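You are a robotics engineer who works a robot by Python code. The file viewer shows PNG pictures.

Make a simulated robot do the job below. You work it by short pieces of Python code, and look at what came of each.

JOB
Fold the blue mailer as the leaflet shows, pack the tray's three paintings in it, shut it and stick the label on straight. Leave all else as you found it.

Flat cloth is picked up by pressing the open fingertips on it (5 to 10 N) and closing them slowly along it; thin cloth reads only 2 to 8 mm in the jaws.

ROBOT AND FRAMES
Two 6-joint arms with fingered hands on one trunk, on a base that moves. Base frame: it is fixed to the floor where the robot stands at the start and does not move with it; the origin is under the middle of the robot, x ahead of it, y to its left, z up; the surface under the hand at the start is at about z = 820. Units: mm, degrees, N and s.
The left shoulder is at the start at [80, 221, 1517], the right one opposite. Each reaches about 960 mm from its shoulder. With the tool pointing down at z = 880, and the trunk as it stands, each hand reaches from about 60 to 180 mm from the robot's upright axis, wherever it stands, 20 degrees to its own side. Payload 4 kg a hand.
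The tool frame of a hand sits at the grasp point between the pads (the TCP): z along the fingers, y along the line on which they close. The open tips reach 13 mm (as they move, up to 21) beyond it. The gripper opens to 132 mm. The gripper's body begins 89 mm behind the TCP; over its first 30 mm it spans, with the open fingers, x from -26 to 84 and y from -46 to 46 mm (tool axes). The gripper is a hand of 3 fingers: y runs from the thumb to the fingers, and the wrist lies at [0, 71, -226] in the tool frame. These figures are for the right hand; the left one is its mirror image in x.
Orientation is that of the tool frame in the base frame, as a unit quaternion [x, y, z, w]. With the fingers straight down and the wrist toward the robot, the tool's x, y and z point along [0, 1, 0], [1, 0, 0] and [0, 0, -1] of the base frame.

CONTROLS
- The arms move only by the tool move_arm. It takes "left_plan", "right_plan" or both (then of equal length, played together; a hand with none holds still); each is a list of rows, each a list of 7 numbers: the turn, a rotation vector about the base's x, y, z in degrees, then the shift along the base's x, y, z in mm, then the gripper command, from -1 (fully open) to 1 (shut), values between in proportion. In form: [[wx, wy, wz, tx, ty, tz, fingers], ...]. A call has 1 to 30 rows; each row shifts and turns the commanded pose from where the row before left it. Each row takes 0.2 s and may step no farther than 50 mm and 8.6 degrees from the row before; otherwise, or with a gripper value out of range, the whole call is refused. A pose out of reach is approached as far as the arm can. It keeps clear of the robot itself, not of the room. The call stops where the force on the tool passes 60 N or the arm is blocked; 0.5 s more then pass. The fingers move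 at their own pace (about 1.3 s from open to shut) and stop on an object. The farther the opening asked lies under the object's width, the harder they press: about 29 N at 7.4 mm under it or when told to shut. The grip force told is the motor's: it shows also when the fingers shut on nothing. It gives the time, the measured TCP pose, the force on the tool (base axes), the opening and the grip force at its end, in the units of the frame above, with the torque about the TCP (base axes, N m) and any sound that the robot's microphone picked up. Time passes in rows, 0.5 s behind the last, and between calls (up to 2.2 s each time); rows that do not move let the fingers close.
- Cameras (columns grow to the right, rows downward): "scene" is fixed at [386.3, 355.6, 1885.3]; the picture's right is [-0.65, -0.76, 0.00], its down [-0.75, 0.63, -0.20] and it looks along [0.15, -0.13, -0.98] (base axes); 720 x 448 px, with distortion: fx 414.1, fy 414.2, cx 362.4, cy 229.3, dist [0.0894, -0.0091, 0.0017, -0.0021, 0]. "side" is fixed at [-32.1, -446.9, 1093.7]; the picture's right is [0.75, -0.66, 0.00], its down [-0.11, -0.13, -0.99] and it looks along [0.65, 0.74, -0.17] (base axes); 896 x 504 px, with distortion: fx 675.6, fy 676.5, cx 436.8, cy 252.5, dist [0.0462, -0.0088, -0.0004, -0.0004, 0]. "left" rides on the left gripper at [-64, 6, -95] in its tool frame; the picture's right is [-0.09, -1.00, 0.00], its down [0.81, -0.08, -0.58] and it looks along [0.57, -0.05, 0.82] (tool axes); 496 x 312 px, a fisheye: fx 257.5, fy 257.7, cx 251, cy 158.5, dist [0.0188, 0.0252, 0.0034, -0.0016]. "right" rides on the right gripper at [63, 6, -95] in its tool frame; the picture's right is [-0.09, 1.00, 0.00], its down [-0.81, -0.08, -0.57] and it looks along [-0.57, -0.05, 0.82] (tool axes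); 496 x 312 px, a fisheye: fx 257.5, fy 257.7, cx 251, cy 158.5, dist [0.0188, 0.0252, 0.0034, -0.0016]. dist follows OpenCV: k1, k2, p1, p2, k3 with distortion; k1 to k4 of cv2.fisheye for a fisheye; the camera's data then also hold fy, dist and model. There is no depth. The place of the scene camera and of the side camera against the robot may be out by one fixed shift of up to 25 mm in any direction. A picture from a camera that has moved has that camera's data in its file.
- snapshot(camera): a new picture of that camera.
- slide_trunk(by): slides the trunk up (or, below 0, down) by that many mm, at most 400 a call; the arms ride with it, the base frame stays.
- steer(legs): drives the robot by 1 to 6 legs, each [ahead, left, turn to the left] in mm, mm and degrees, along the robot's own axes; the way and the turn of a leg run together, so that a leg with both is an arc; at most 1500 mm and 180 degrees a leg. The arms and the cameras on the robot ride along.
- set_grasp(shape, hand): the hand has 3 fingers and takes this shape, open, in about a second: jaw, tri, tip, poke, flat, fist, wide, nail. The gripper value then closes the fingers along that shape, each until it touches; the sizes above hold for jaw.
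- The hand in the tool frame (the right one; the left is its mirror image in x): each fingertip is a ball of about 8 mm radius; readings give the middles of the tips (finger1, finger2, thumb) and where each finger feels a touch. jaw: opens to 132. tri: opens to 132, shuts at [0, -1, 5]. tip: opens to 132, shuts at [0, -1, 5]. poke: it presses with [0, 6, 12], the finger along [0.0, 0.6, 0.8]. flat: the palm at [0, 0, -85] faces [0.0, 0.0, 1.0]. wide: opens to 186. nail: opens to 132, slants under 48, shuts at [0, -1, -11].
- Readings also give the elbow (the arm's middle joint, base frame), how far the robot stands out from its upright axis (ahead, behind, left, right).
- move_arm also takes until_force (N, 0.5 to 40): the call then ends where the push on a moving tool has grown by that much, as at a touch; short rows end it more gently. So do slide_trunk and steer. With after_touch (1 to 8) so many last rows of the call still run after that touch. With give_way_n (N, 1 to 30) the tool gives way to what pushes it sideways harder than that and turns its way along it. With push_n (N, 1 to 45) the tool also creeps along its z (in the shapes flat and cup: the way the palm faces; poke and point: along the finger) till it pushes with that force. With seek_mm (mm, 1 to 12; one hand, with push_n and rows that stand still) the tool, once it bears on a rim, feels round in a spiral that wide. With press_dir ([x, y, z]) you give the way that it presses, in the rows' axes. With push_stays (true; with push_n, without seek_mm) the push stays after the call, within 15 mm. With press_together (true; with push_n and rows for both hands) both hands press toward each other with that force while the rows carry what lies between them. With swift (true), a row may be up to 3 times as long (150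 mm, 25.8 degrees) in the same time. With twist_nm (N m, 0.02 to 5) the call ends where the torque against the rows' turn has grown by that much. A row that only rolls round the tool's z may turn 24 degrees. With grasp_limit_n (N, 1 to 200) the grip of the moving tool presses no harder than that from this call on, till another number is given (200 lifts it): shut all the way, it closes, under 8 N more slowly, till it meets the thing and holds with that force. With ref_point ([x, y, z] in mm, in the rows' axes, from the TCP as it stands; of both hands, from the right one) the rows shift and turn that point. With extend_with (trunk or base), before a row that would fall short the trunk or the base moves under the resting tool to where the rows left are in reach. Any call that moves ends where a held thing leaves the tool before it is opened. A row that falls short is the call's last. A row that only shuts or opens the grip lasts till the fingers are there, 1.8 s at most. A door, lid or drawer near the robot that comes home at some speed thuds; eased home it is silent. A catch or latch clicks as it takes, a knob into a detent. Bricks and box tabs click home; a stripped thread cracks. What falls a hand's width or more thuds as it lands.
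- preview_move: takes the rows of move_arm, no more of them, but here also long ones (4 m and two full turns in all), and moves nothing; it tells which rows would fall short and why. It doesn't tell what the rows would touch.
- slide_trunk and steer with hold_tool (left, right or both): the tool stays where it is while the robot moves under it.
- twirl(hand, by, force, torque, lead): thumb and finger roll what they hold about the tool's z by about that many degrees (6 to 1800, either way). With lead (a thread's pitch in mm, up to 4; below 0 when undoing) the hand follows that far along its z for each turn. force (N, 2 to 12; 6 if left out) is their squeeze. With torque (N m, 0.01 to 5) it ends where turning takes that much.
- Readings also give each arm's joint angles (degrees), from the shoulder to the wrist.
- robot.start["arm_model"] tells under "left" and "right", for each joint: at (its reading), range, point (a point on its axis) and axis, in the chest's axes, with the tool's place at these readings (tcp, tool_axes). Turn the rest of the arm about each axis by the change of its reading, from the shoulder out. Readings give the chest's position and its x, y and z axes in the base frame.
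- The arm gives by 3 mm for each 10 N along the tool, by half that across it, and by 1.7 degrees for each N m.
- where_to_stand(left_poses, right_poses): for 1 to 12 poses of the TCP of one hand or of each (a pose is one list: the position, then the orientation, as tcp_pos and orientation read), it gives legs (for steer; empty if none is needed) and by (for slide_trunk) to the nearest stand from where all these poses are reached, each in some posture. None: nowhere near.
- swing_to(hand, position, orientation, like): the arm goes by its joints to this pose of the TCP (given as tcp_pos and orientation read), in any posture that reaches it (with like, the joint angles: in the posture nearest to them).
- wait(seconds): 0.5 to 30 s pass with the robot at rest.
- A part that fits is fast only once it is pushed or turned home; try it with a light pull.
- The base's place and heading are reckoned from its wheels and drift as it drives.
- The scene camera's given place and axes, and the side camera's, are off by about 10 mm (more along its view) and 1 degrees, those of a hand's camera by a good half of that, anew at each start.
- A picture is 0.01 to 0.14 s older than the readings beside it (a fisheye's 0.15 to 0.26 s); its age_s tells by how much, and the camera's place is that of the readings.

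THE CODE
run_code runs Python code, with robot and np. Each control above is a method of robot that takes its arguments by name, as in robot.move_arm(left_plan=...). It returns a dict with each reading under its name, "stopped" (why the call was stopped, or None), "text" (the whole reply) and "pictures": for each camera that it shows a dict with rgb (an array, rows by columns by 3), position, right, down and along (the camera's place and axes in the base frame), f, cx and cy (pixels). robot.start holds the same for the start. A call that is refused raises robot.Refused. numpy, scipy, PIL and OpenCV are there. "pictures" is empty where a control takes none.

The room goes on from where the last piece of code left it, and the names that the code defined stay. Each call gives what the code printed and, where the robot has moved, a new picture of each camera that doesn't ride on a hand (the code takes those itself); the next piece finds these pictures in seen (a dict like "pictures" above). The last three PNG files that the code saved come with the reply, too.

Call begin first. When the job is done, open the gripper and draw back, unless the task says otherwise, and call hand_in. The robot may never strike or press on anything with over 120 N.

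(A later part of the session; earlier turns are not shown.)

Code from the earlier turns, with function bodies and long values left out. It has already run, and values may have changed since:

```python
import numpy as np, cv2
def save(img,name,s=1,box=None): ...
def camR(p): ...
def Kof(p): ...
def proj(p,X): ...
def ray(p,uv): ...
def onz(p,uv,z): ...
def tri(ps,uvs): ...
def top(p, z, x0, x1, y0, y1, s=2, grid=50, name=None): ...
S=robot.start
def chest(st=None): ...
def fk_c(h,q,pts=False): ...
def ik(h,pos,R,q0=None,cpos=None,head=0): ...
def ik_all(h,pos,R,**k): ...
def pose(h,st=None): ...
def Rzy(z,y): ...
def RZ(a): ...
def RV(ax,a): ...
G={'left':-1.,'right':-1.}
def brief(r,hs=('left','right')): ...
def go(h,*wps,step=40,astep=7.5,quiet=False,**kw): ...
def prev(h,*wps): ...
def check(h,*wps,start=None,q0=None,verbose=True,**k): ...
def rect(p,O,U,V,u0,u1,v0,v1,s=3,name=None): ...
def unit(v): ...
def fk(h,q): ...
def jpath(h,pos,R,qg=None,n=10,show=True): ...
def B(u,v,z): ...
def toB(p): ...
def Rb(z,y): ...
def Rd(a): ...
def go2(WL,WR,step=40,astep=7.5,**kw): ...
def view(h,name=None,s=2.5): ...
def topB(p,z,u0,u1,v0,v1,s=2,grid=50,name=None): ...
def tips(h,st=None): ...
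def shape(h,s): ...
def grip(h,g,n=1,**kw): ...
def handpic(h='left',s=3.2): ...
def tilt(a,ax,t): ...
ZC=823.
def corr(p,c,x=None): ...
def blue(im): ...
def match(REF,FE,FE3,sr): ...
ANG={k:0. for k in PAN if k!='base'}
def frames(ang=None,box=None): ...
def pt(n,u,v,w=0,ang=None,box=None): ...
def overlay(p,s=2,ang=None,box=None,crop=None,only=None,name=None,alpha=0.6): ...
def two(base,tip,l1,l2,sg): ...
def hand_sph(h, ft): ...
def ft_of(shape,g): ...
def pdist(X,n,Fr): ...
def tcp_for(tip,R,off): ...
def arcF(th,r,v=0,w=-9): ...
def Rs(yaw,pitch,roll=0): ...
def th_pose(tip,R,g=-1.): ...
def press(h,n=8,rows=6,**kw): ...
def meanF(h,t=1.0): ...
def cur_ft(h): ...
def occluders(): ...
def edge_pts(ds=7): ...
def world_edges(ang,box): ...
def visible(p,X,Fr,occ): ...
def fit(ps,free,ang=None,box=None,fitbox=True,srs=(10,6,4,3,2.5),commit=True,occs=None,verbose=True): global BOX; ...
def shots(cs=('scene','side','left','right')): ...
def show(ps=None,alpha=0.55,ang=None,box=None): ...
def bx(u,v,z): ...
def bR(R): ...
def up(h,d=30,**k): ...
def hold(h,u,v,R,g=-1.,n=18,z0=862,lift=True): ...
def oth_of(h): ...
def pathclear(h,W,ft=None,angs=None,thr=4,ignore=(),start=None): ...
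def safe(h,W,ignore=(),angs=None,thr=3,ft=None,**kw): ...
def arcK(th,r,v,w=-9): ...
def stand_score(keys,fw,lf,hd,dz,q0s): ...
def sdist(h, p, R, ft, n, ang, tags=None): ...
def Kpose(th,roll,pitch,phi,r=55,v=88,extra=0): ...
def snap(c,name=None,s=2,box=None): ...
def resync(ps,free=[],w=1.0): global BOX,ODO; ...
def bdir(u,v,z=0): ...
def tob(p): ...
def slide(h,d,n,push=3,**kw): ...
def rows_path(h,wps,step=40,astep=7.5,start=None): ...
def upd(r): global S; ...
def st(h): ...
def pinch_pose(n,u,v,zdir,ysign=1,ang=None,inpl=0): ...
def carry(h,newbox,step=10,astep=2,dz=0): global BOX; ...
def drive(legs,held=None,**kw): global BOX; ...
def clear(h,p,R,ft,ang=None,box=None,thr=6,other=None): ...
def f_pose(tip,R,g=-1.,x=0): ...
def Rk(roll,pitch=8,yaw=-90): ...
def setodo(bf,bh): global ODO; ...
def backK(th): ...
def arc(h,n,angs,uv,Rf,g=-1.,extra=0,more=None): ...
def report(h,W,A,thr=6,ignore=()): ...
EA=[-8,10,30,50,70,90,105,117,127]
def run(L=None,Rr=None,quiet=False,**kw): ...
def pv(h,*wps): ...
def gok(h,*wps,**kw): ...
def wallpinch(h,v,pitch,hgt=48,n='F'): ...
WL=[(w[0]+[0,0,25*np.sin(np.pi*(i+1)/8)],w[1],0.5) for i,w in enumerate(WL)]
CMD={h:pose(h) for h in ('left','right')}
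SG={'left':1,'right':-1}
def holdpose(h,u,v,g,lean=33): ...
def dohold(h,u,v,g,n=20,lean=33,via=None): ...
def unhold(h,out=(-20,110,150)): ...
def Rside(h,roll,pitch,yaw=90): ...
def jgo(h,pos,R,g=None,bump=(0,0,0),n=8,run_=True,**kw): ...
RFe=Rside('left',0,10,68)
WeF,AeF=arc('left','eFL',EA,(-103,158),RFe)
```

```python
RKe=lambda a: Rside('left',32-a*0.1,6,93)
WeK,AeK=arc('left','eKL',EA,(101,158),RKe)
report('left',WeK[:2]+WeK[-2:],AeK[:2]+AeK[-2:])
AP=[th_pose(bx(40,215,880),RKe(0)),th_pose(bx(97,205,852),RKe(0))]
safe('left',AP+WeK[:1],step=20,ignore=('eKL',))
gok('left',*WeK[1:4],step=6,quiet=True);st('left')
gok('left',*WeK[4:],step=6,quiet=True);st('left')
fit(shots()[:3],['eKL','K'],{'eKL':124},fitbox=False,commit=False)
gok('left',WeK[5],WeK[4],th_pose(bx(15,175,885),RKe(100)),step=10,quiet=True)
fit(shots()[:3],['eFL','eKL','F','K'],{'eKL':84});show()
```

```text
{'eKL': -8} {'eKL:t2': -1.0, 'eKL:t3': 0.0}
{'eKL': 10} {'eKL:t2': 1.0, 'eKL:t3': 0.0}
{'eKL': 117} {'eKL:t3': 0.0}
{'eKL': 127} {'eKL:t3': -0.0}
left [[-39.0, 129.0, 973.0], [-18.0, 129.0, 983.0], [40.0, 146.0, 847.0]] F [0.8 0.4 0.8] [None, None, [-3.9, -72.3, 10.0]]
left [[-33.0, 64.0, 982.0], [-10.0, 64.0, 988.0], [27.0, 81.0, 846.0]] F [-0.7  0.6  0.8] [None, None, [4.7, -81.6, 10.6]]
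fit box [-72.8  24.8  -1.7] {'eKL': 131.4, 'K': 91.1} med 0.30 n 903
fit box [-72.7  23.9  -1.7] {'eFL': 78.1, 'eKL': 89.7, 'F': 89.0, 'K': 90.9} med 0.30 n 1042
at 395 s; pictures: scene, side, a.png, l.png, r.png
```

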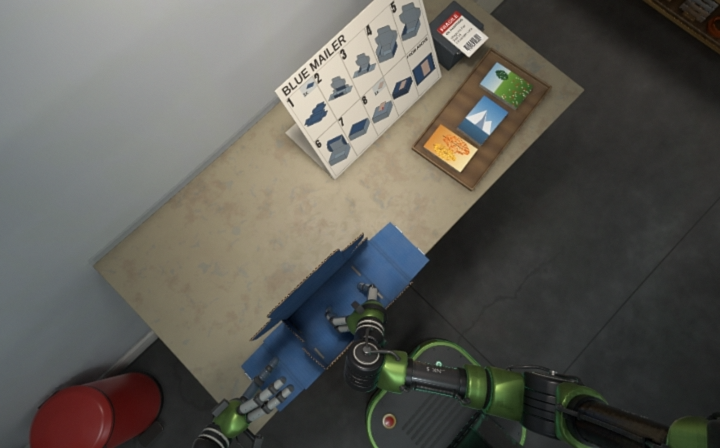

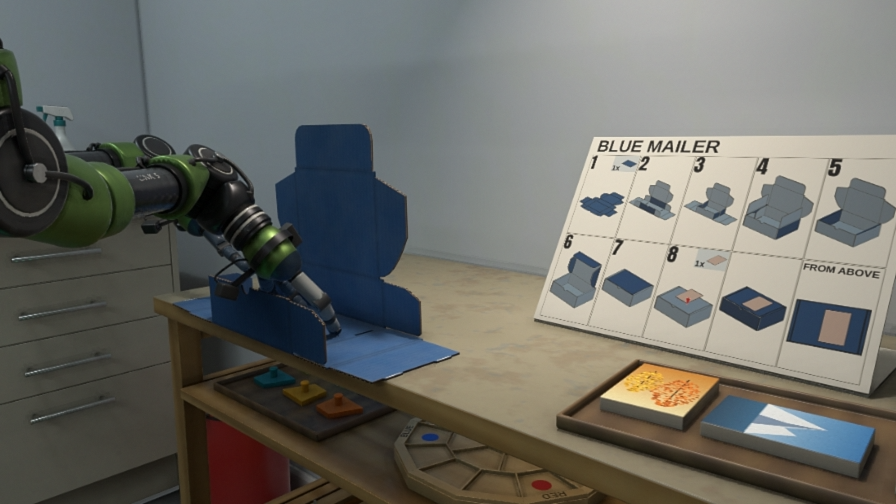

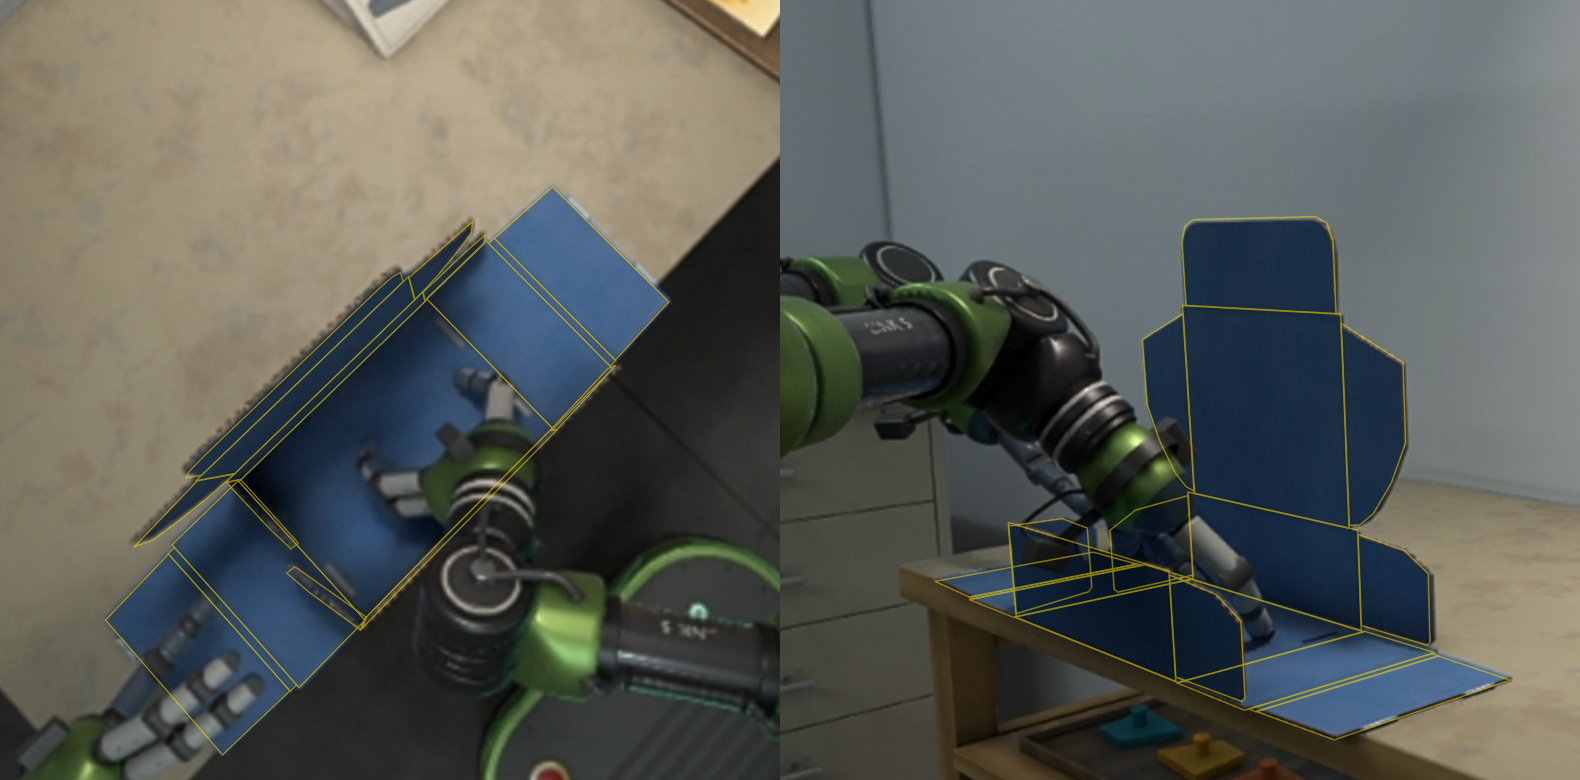

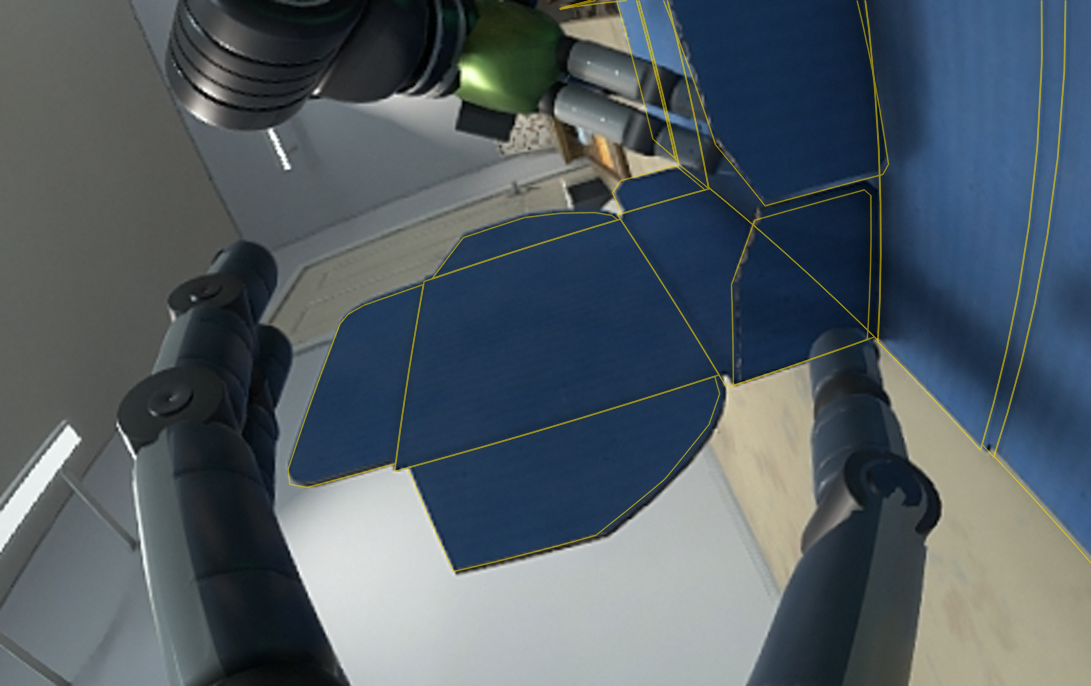

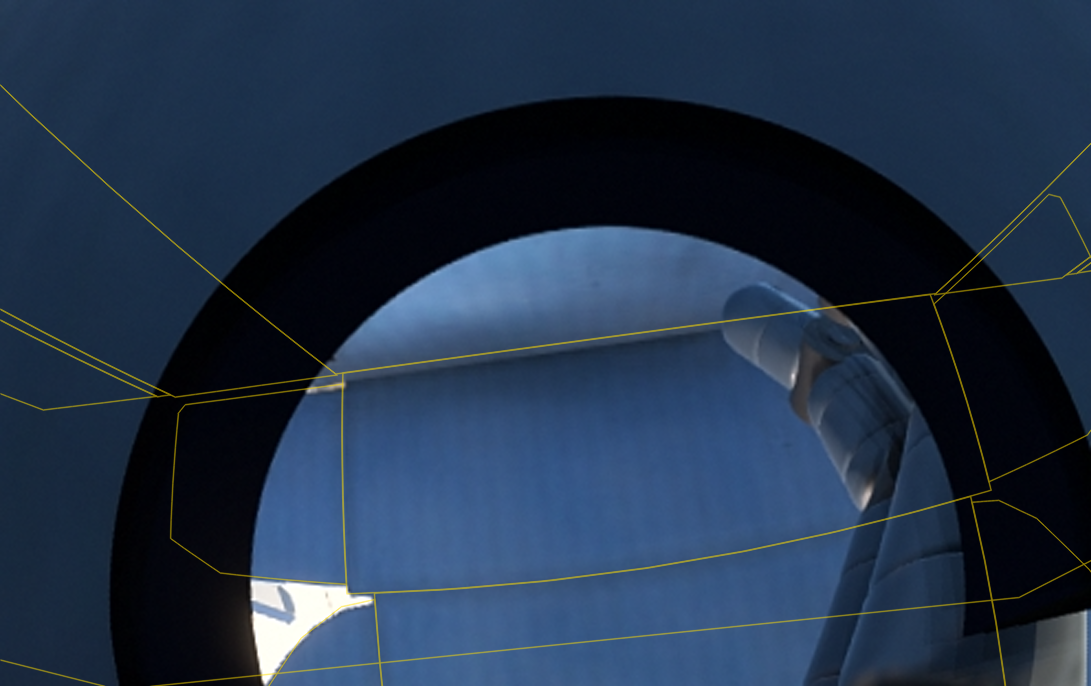

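```python
ANG.update(eFL=80,eKL=88)
Rr=Rside('left',35,5,82)
W=[th_pose(bx(30,170,925),Rr),th_pose(bx(45,75,922),Rr)]
safe('left',W,step=15)
W2=[th_pose(pt('lid',176,75,10,{'K':t,'lid':l}),Rr) for t,l in ((92,0),(82,-1),(70,-3))]
print(clear('left',*W2[-1][:2],ft_of('jaw',-1),{'K':70,'lid':-3},other=oth_of('left')))
gok('left',*W2,step=4,quiet=True);print(meanF('left',.5),S.get('left_touch'))
fit([snap('left'),snap('side'),snap('scene')],['K','lid'],{'K':70,'lid':-3},fitbox=False,commit=False)
gok('left',W2[1],W2[0],*W[::-1],step=8,quiet=True)
fit(shots()[:3],['K','eKL','eFL'],{'K':87});
```

```text
{'lid:t3': 1.0}
[-0.5 -0.4  0.2] [None, None, [5.1, -84.0, 10.0]]
fit box [-72.7  23.9  -1.7] {'K': 66.2, 'lid': 0.3} med 0.26 n 1025
fit box [-72.4  24.1  -1.8] {'K': 81.0, 'eKL': 87.2, 'eFL': 82.3} med 0.26 n 1040
at 407 s; pictures: scene, side
```

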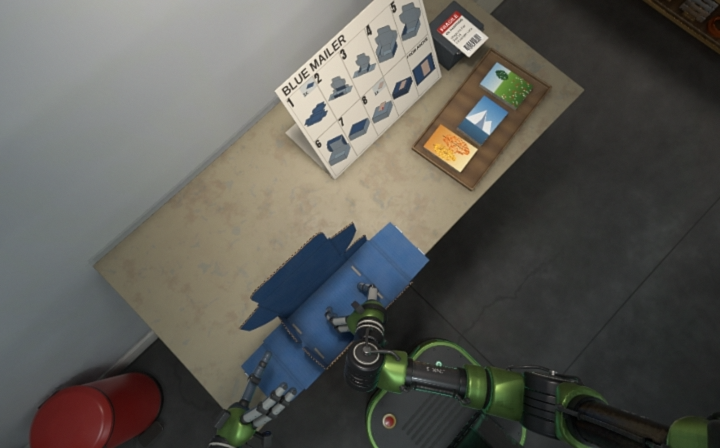

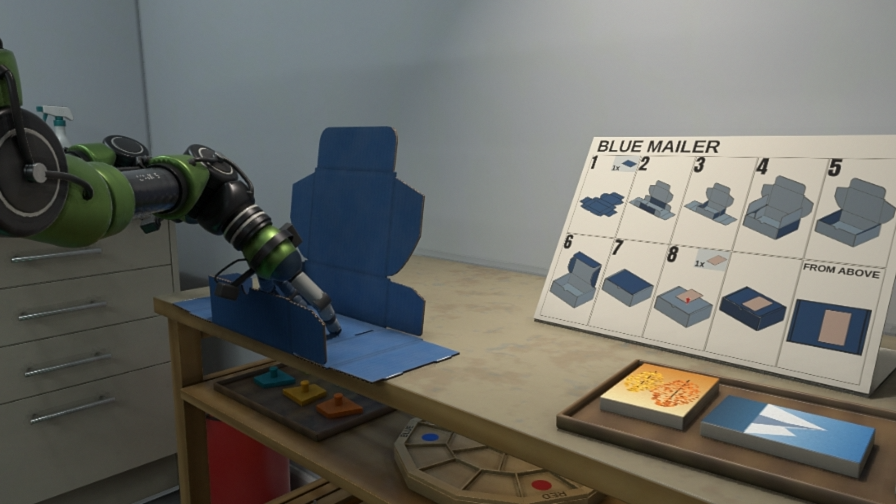

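```python
ANG.update(eFL=81,eKL=87)
def arc_in(h,n,angs,uv,Rf,g=-1.,more=None):
    W=[];A=[]
    for a in angs:
        an={n:a};an.update(more or {});R=Rf(a) if callable(Rf) else Rf
        W.append(th_pose(pt(n,*uv,10,an),R,g));A.append(an)
    return W,A
Ru=lambda a: Rside('left',35,float(np.interp(a,[0,50,90],[15,35,48])),float(np.interp(a,[0,90],[55,45])))
Wu,Au=arc_in('left','eKL',[100,87,70,50,30,10,-5,-17],(112,160),Ru)
report('left',Wu,Au,thr=7)
AP=[(Wu[0][0]+bdir(-10,20,70),Wu[0][1],-1.)]
print(pathclear('left',AP+Wu[:1]),pv('left',*AP,*Wu))
```

```text
{'eKL': 100} {'eKL:t2': -5.0, 'eKL:t3': -9.0, 'OTHER:wrist': -2.0, 'OTHER:cam': 3.0}
{'eKL': 87} {'eFL:t1': 2.0, 'eFL:t2': 2.0, 'eKL:t2': -3.0, 'eKL:t3': -5.0}
{'eKL': 70} {'eFL:t2': 5.0, 'eKL:t2': 1.0, 'eKL:t3': -1.0}
{'eKL': 50} {'eKL:t2': 7.0, 'eKL:t3': 1.0}
{'eKL': 30} {'eKL:t3': 1.0}
{'eKL': 10} {'eKL:t3': 1.0}
{'eKL': -5} {'eKL:t3': 1.0}
{'eKL': -17} {'eKL:t3': 1.0}
{'OTHER:cam': (-22.0, 0), 'OTHER:wrist': (-2.0, 1), 'eKL:t2': (3.0, 1)} None
at 407 s; pictures: scene, side
```

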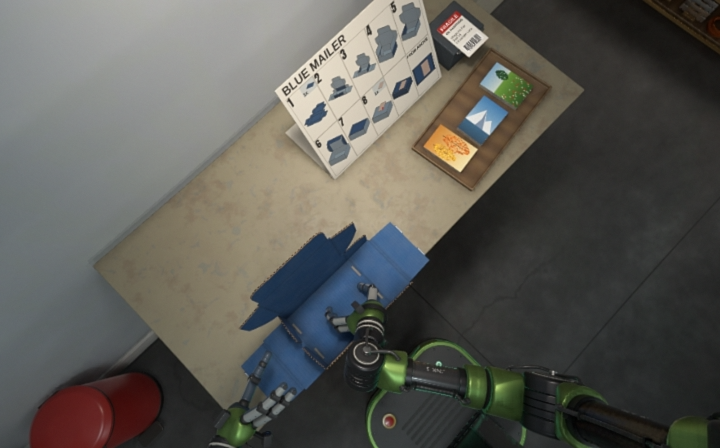

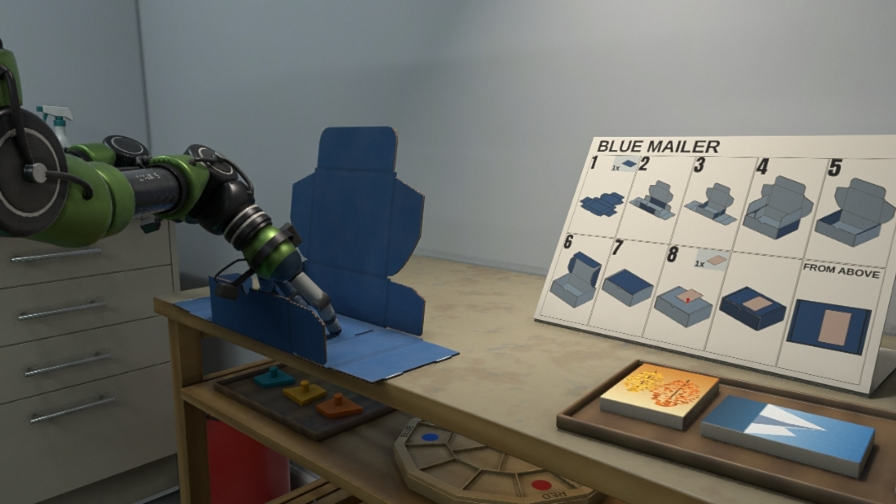

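```python
Re=RV(bdir(0,1),-22)@bR(Rs(-90,70));gE=0.1
AA=[104,87,70,50,30,10,-5,-18]
Wu=[f_pose(pt('eKL',118,157,10,{'eKL':a}),Re,gE,x=(12 if a<80 else 0)) for a in AA];Au=[{'eKL':min(a,87)} for a in AA]
report('left',Wu,Au,thr=7)
AP=jgo('left',Wu[0][0]+bdir(-5,0,60),Re,gE,run_=False,bump=(0,20,40))
print(pathclear('left',AP+Wu[:1]),pv('left',*AP,*Wu))
```

```text
{'eKL': 87} {}
{'eKL': 87} {'eKL:f2': 4.0, 'eKL:f3': 0.0}
{'eKL': 70} {'eFL:f2': 2.0, 'eFL:f3': 3.0, 'eKL:f3': 1.0}
{'eKL': 50} {'eKL:f3': 1.0}
{'eKL': 30} {'eKL:f3': 1.0}
{'eKL': 10} {'eKL:f3': 1.0}
{'eKL': -5} {'eKL:f3': 1.0, 'IL:t3': 6.0}
{'eKL': -18} {'eKL:f3': 1.0, 'table:t3': 6.0}
{} None
at 407 s; pictures: scene, side
```

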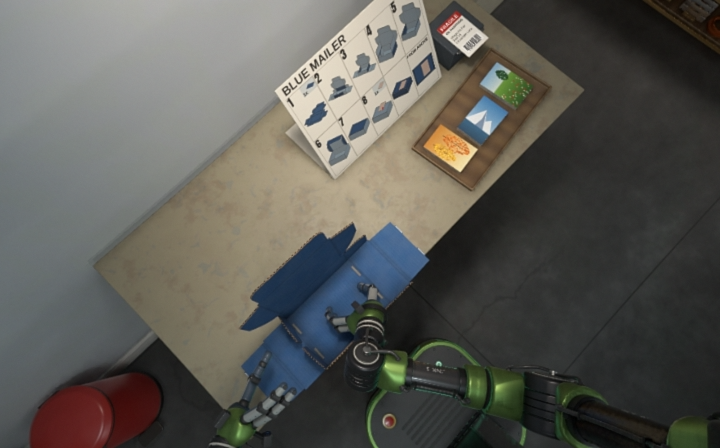

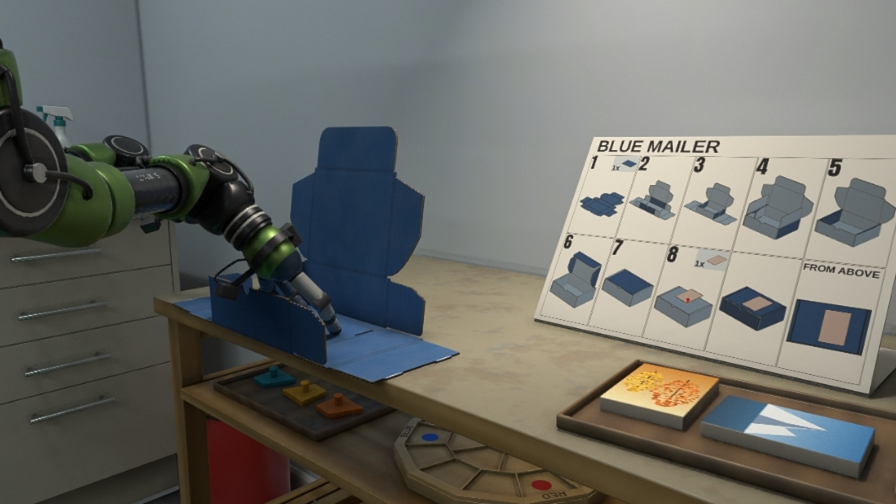

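```python
Wu=[f_pose(pt('eKL',120,152 if a>40 else 157,10,{'eKL':a}),Re,gE,x=(12 if a<80 else 0)) for a in AA]
safe('left',AP);upd(robot.wait(seconds=.8))
gok('left',*Wu,step=7,quiet=True);st('left')
p,R=CMD['left'];gok('left',(p+bdir(-35,5,0),R),(p+bdir(-45,60,40),R),step=12,quiet=True)
fit(shots()[:3],['K','eKL','eFL'],{'eKL':3,'K':81})
KP2=[(72,22,3,14),(85,26,3,14),(95,35,4,14),(110,48,4,14),(120,57,5,14),(126,63,5,14),(131,68,5,14),(135.5,70,6,16)]
sv=ANG['eKL'];ANG['eKL']=0
WK=[Kpose(*k,v=84,r=56) for k in KP2];AK=[{'K':max(81,k[0]),'lid':-6*(k[0]>128)} for k in KP2]
report('left',WK,AK,thr=5)
AP=jgo('left',WK[0][0]+bdir(0,125,5),WK[0][1],-1.,run_=False,bump=(0,20,20))
print(pathclear('left',AP+WK[:1]),pv('left',*AP,*WK));check('left',*AP,*WK);
```

```text
left [[67.0, 157.0, 853.0], [90.0, 157.0, 862.0], [88.0, 230.0, 835.0]] F [-1.2  0.7  0.3] [None, [16.2, 38.0, 14.5], None]
fit box [-72.2  24.4  -1.7] {'K': 81.9, 'eKL': -4.7, 'eFL': 83.7} med 0.26 n 965
{'K': 81, 'lid': 0} {}
{'K': 85, 'lid': 0} {'K:t2': 1.0, 'K:t3': -0.0, 'eKL:t1': 2.0, 'eKL:t2': 0.0, 'eKL:t3': 2.0}
{'K': 95, 'lid': 0} {'K:t2': 1.0, 'K:t3': 0.0, 'eKL:t1': 2.0, 'eKL:t2': 0.0, 'eKL:t3': 2.0}
{'K': 110, 'lid': 0} {'K:t2': 1.0, 'K:t3': -0.0, 'eKL:t1': 2.0, 'eKL:t2': 1.0, 'eKL:t3': 2.0}
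{'K': 120, 'lid': 0} {'K:t2': 1.0, 'K:t3': 0.0, 'eKL:t1': 3.0, 'eKL:t2': 1.0, 'eKL:t3': 2.0}
{'K': 126, 'lid': 0} {'K:t2': 1.0, 'K:t3': -0.0, 'eKL:t1': 3.0, 'eKL:t2': 1.0, 'eKL:t3': 2.0}
{'K': 131, 'lid': -6} {'K:t2': 1.0, 'K:t3': 0.0, 'eKL:t1': 3.0, 'eKL:t2': 1.0, 'eKL:t3': 2.0}
{'K': 136, 'lid': -6} {'K:t2': 2.0, 'K:t3': 0.0, 'eKL:t1': 5.0, 'eKL:t2': 2.0, 'eKL:t3': 3.0}
Traceback (most recent call last):
  File "code80", line 11, in <module>
    AP=jgo('left',WK[0][0]+bdir(0,125,5),WK[0][1],-1.,run_=False,bump=(0,20,20))
  File "code74", line 3, in jgo
    W=jpath(h,pos,R,n=n,show=False)
  File "code13", line 12, in jpath
    sol=ik_all(h,pos,R);sol=[s for s in sol if np.sign(s[5])==np.sign(q0[5])];qg=min(sol,key=lambda s:np.abs(s-q0).max())
                                                                                 ~~~^^^^^^^^^^^^^^^^^^^^^^^^^^^^^^^^^^^^^
ValueError: min() iterable argument is empty
at 420 s; pictures: scene, side
```

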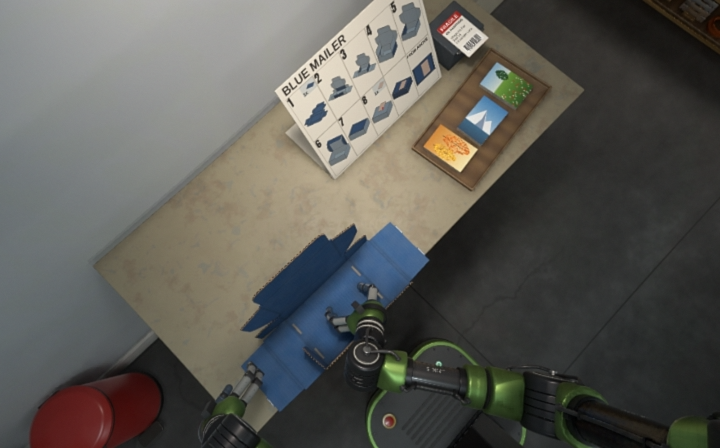

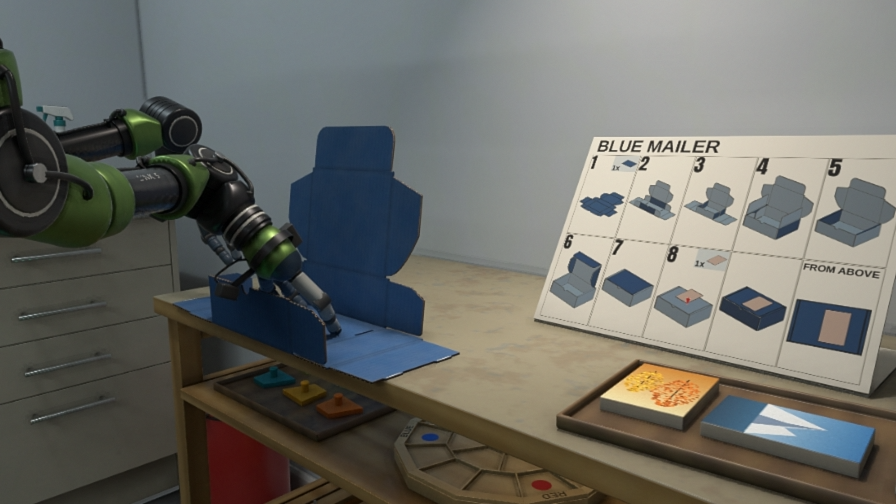

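```python
ANG['eKL']=-4
KP2=[(70,32,3,6),(80,34,3,12),(95,38,4,14),(110,48,4,14),(120,57,5,14),(126,63,5,14),(131,68,5,14),(135.5,70,6,16)]
WK=[Kpose(*k,v=84,r=56) for k in KP2];AK=[{'K':max(82,k[0]),'lid':-6*(k[0]>128)} for k in KP2]
report('left',WK[:3],AK[:3],thr=5)
print([np.round(q) for q in ik_all('left',*WK[0][:2])])
AP=jgo('left',WK[0][0]+bdir(-2,110,5),WK[0][1],-1.,run_=False,bump=(0,20,20))
print(pathclear('left',AP+WK[:1]),pv('left',*AP,*WK));check('left',*AP,*WK);
```

```text
{'K': 82, 'lid': 0} {'eKL:t1': 0.0}
{'K': 82, 'lid': 0} {'K:t2': 2.0, 'K:t3': 2.0, 'eKL:t1': -4.0, 'eKL:t2': -2.0, 'eKL:t3': 2.0}
{'K': 95, 'lid': 0} {'K:t2': 1.0, 'K:t3': -0.0, 'eKL:t1': -1.0, 'eKL:t2': -1.0, 'eKL:t3': 1.0}
[array([   8.,   23.,    0.,   55.,   58.,  -75., -134.]), array([   8.,   23.,    0.,   55., -122.,   75.,   46.])]
{'table:t3': (-8.0, 2), 'IL:t3': (-8.0, 3), 'eKL:t1': (-0.0, 8)} left hand would fall short: row 16 (row 16: joint 6 at its end (1 is at the shoulder); short by 4.0 mm and 1.0 degrees; another posture of the arm reaches the last pose; with extend_with the robot looks for a place from which the rows are in reach)
left fingertips at the last pose, as now bent (base frame): [[352.0, 475.0, 893.0], [360.0, 469.0, 915.0], [429.0, 476.0, 880.0]]
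left maxerr 1.9 at 20/21 min [   4.    3.   46.  -13.  -86. -172.] max [ 20.  29.  98.  70. -64. -96.] end [   9.    3.   78.   68.  -64. -172.] jump 10.0
at 420 s; pictures: scene, side
```

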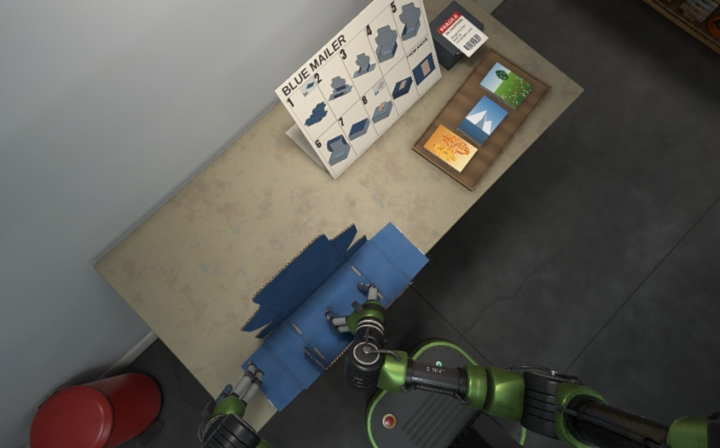

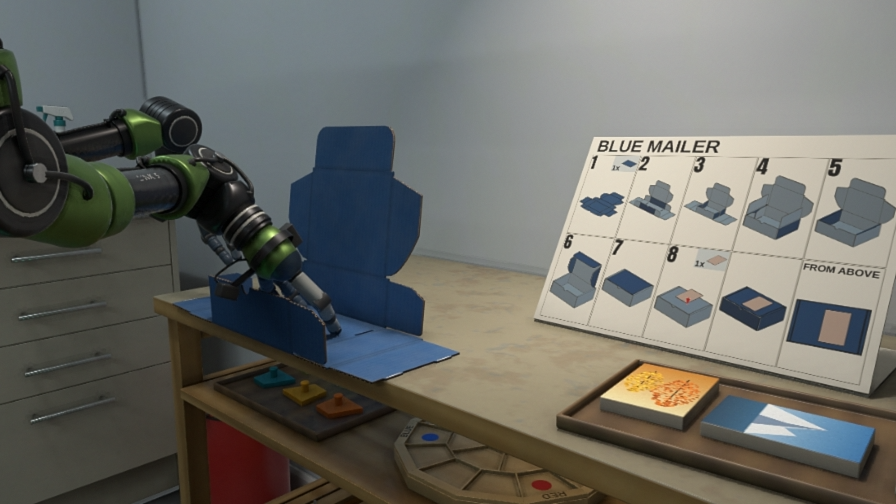

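```python
KP2=[(70,32,3,6),(80,34,3,12),(95,38,4,14),(110,48,5,14),(120,56,7,14),(126,61,8,14),(131,64,9,14),(135.5,66,10,14)]
WK=[Kpose(*k,v=84,r=56) for k in KP2];AK=[{'K':max(82,k[0]),'lid':-6*(k[0]>128)} for k in KP2]
report('left',WK[-3:],AK[-3:],thr=5)
AP=jgo('left',WK[0][0]+bdir(-2,110,5),WK[0][1],-1.,run_=False,bump=(0,20,55))
t=pv('left',*AP,*WK);print(t)
if not t:
    safe('left',AP);safe('left',WK[:1],ignore=('eKL',),step=12)
    gok('left',*WK[1:],step=5,astep=4,quiet=True);print(meanF('left'),S.get('left_touch'))
    fit(shots()[1:],['K','lid','T'],{'K':131,'lid':-6},fitbox=False,commit=False)
    gok('left',*WK[-2:0:-1],step=6,astep=4,quiet=True)
    p,R=CMD['left'];gok('left',(p+bdir(3,20),R),(p+bdir(-5,115,10),R),step=10,quiet=True);st('left')
    fit(shots()[:3],['K','eKL','eFL'],{'K':90,'eKL':0});show()
```

```text
{'K': 126, 'lid': 0} {'K:t2': 1.0, 'K:t3': -0.0, 'eKL:t1': 1.0, 'eKL:t2': -0.0, 'eKL:t3': 1.0, 'WL:f1': 4.0}
{'K': 131, 'lid': -6} {'K:t2': 1.0, 'K:t3': -0.0, 'eKL:t1': 2.0, 'eKL:t2': -0.0, 'eKL:t3': 1.0, 'WL:t2': 4.0}
{'K': 136, 'lid': -6} {'K:t2': 1.0, 'K:t3': -0.0, 'eKL:t1': 3.0, 'eKL:t2': 0.0, 'eKL:t3': 2.0, 'WL:f1': 5.0, 'WL:t2': 4.0}
None
[ 4.8 -0.4  2.6] [None, None, [-7.4, -63.7, -17.3]]
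fit box [-72.2  24.4  -1.7] {'K': 130.0, 'lid': -7.0, 'T': 2.5} med 0.50 n 360
left [[-4.0, 213.0, 1002.0], [16.0, 209.0, 1015.0], [90.0, 198.0, 884.0]] F [0.2 0.1 0. ] None
fit box [-73.4  23.   -1.2] {'K': 94.3, 'eKL': 2.0, 'eFL': 87.7} med 0.36 n 1051
at 441 s; pictures: scene, side, a.png, l.png, r.png
```

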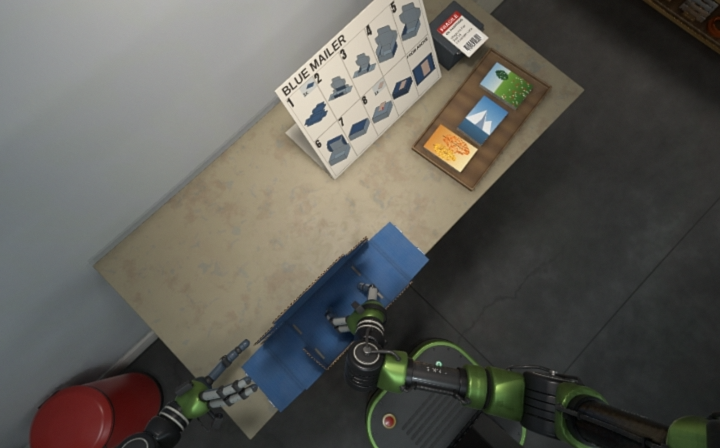

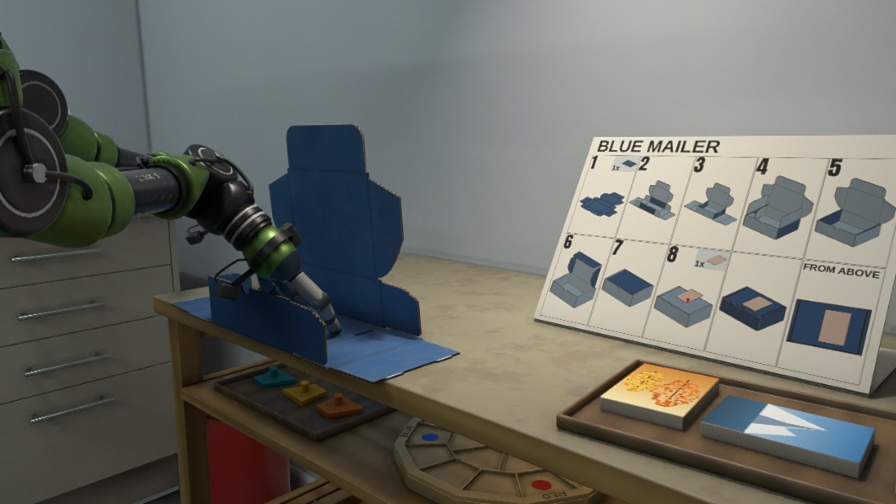

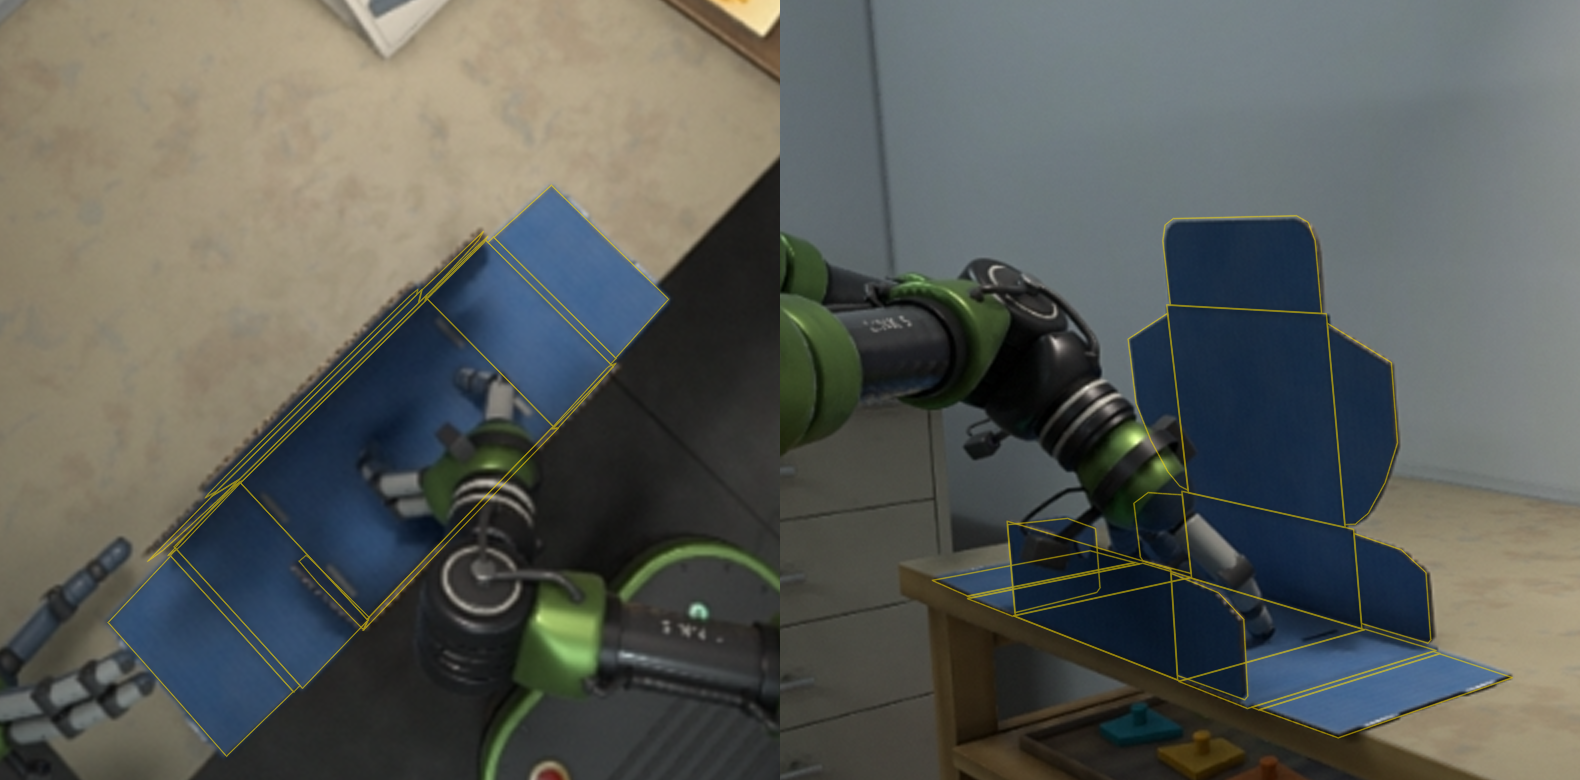

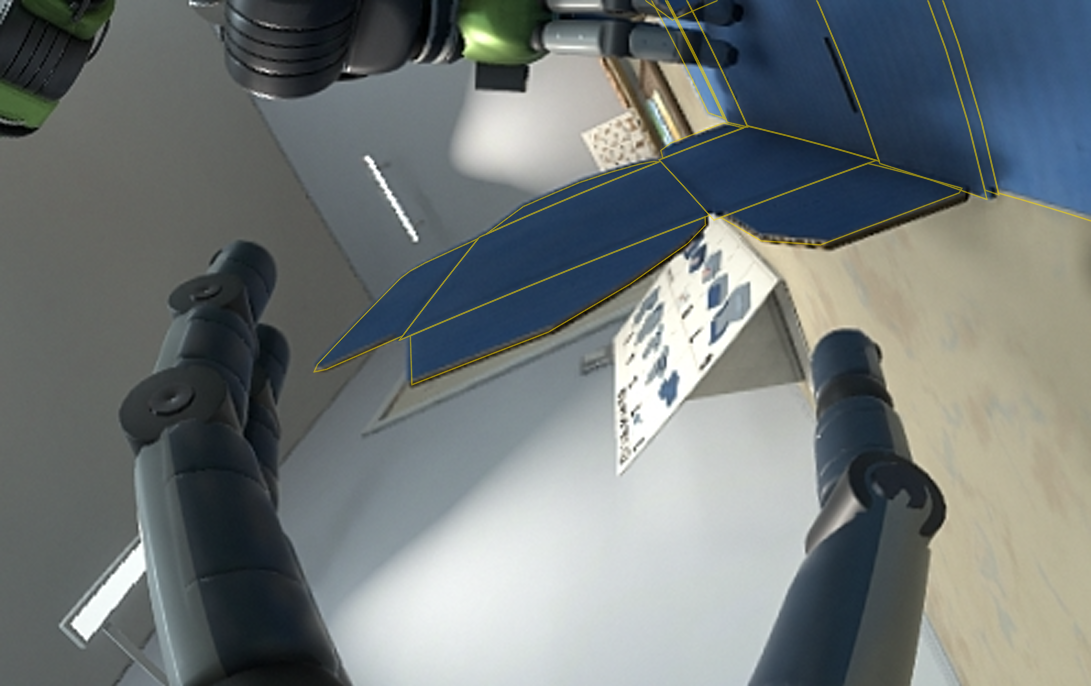

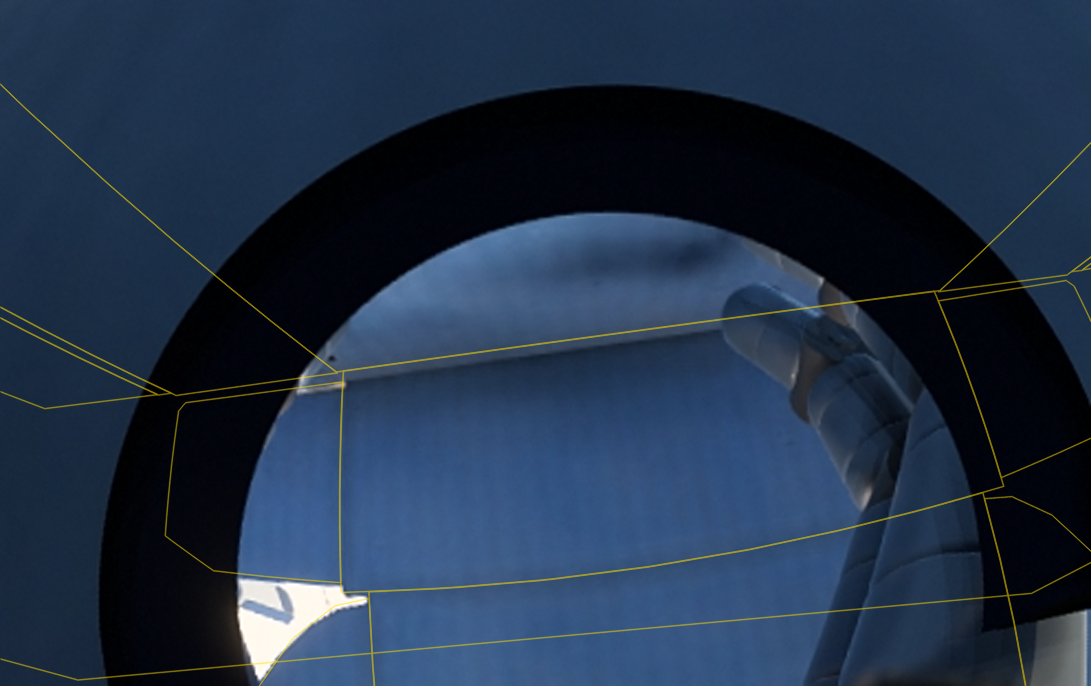

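```python
ANG.update(eFL=82,eKL=0);BOX=np.array([-72.5,24.2,-1.6])
def backK(th):
    Rr=Rk(33,5,-88)
    W=[th_pose(bx(45,215,885),Rr),th_pose(bx(48,92,882),Rr)]
    W2=[th_pose(arcK(t,58,92,9),Rr) for t in (96,88,th)]
    safe('left',W,step=15)
    gok('left',*W2,step=4,quiet=True);print(meanF('left',.5),S.get('left_touch'))
    fit([snap('left'),snap('side'),snap('scene')],['K'],{'K':th-3},fitbox=False,commit=False)
    gok('left',*W[::-1],step=10,quiet=True)
    ps=shots();fit(ps[:3],['K','eKL'],{'K':88})
backK(76.5)
```

```text
[-1.3 -0.6 -0.5] [None, None, [4.7, -84.4, 9.8]]
fit box [-72.5  24.2  -1.6] {'K': 69.2} med 0.28 n 1071
fit box [-72.6  24.   -1.5] {'K': 82.6, 'eKL': 0.1} med 0.26 n 1049
at 451 s; pictures: scene, side
```

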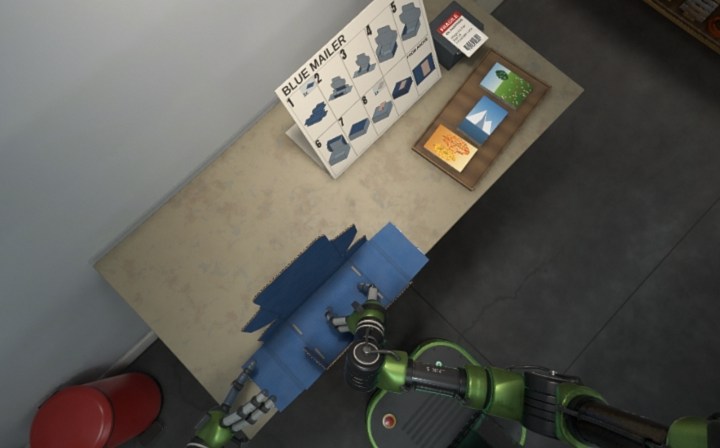

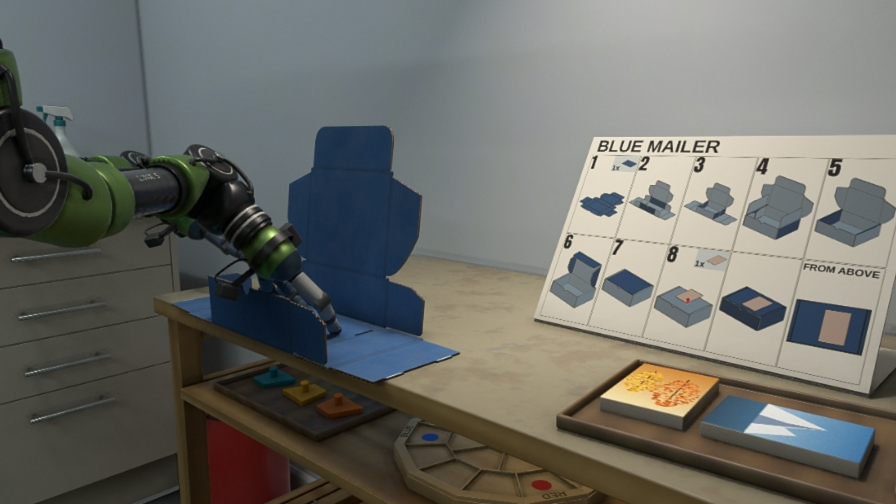

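```python
def overK(thmax):
    KP2=[(70,32,3,6),(80,34,3,12),(95,38,4,14),(110,48,5,14),(120,56,7,14),(thmax,63,8.5,14)]
    ANG['eKL']=0
    WK=[Kpose(*k,v=84,r=56) for k in KP2]
    safe('left',[(WK[0][0]+bdir(-2,125,5),WK[0][1],-1.)],step=15);safe('left',WK[:1],ignore=('eKL',),step=12)
    gok('left',*WK[1:],step=5,astep=4,quiet=True);print(meanF('left'),S.get('left_touch'))
    gok('left',*WK[-2:0:-1],step=6,astep=4,quiet=True)
    p,R=CMD['left'];gok('left',(p+bdir(3,20),R),(p+bdir(-5,115,10),R),step=10,quiet=True)
    fit(shots()[:3],['K','eKL'],{'K':89,'eKL':0})
overK(129)
```

```text
[ 2.1 -0.   1.2] [None, None, [-8.4, -63.1, -19.2]]
fit box [-73.3  23.1  -1.3] {'K': 94.3, 'eKL': 1.7} med 0.36 n 1058
at 467 s; pictures: scene, side
```

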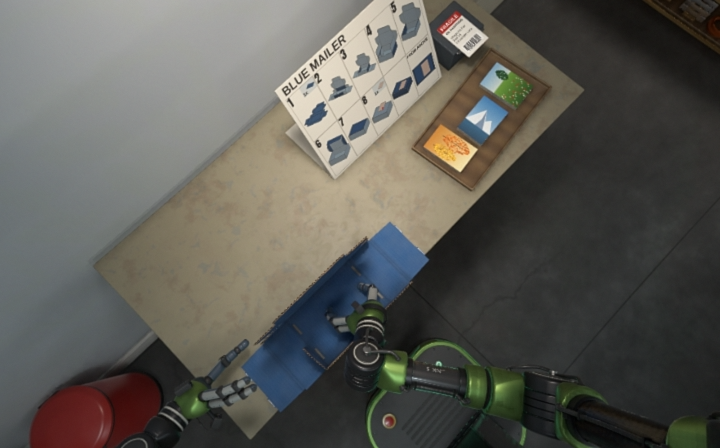

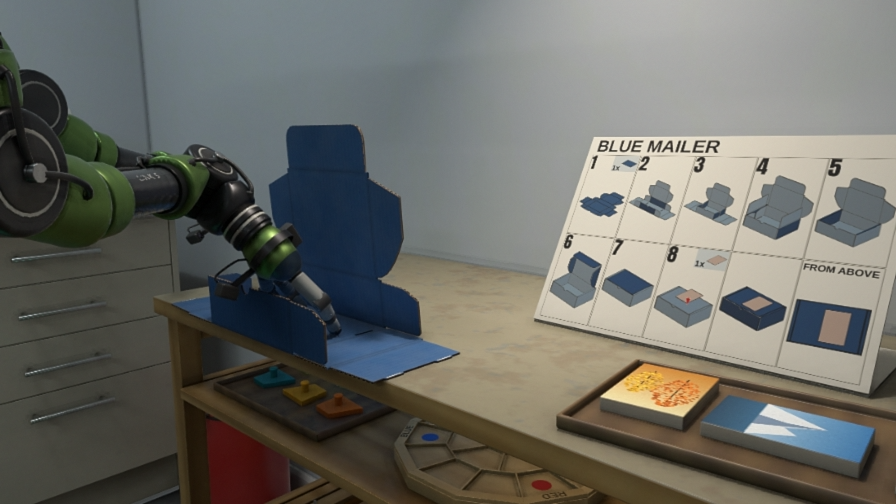

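```python
import inspect
print(ANG, BOX)
st('left'); st('right')
```

```text
{'F': np.float64(89.00542741701659), 'K': np.float64(94.32771008660376), 'lid': np.float64(0.11908037463365721), 'T': 0, 'eFL': 82, 'eKL': np.float64(1.6959544698875615), 'SL': 0.0, 'ML': 0.0, 'IL': 0.0, 'WL': 0.0, 'eFR': np.float64(1.7048174310326636), 'eKR': 0, 'SR': 0.0, 'MR': 0.0, 'IR': 0.0, 'WR': 0.0} [-73.3  23.1  -1.3]
left [[0.0, 216.0, 1002.0], [20.0, 212.0, 1015.0], [93.0, 201.0, 886.0]] F [-0.2  1.  -0.2] None
right [[-5.0, 16.0, 832.0], [16.0, 13.0, 845.0], [4.0, -81.0, 834.0]] F [-1.  -0.5 14.9] [[15.3, 50.6, 13.8], None, [5.1, -53.6, 13.5]]
at 467 s; pictures: none, as the robot has not moved
```

```python
backK(80.5)
show()
```

```text
[-1.1 -0.2 -0.3] [None, None, [4.6, -83.3, 9.6]]
fit box [-73.3  23.1  -1.3] {'K': 76.6} med 0.26 n 1037
fit box [-72.7  23.9  -1.4] {'K': 83.4, 'eKL': 0.4} med 0.26 n 1041
at 477 s; pictures: scene, side, a.png, l.png, r.png
```

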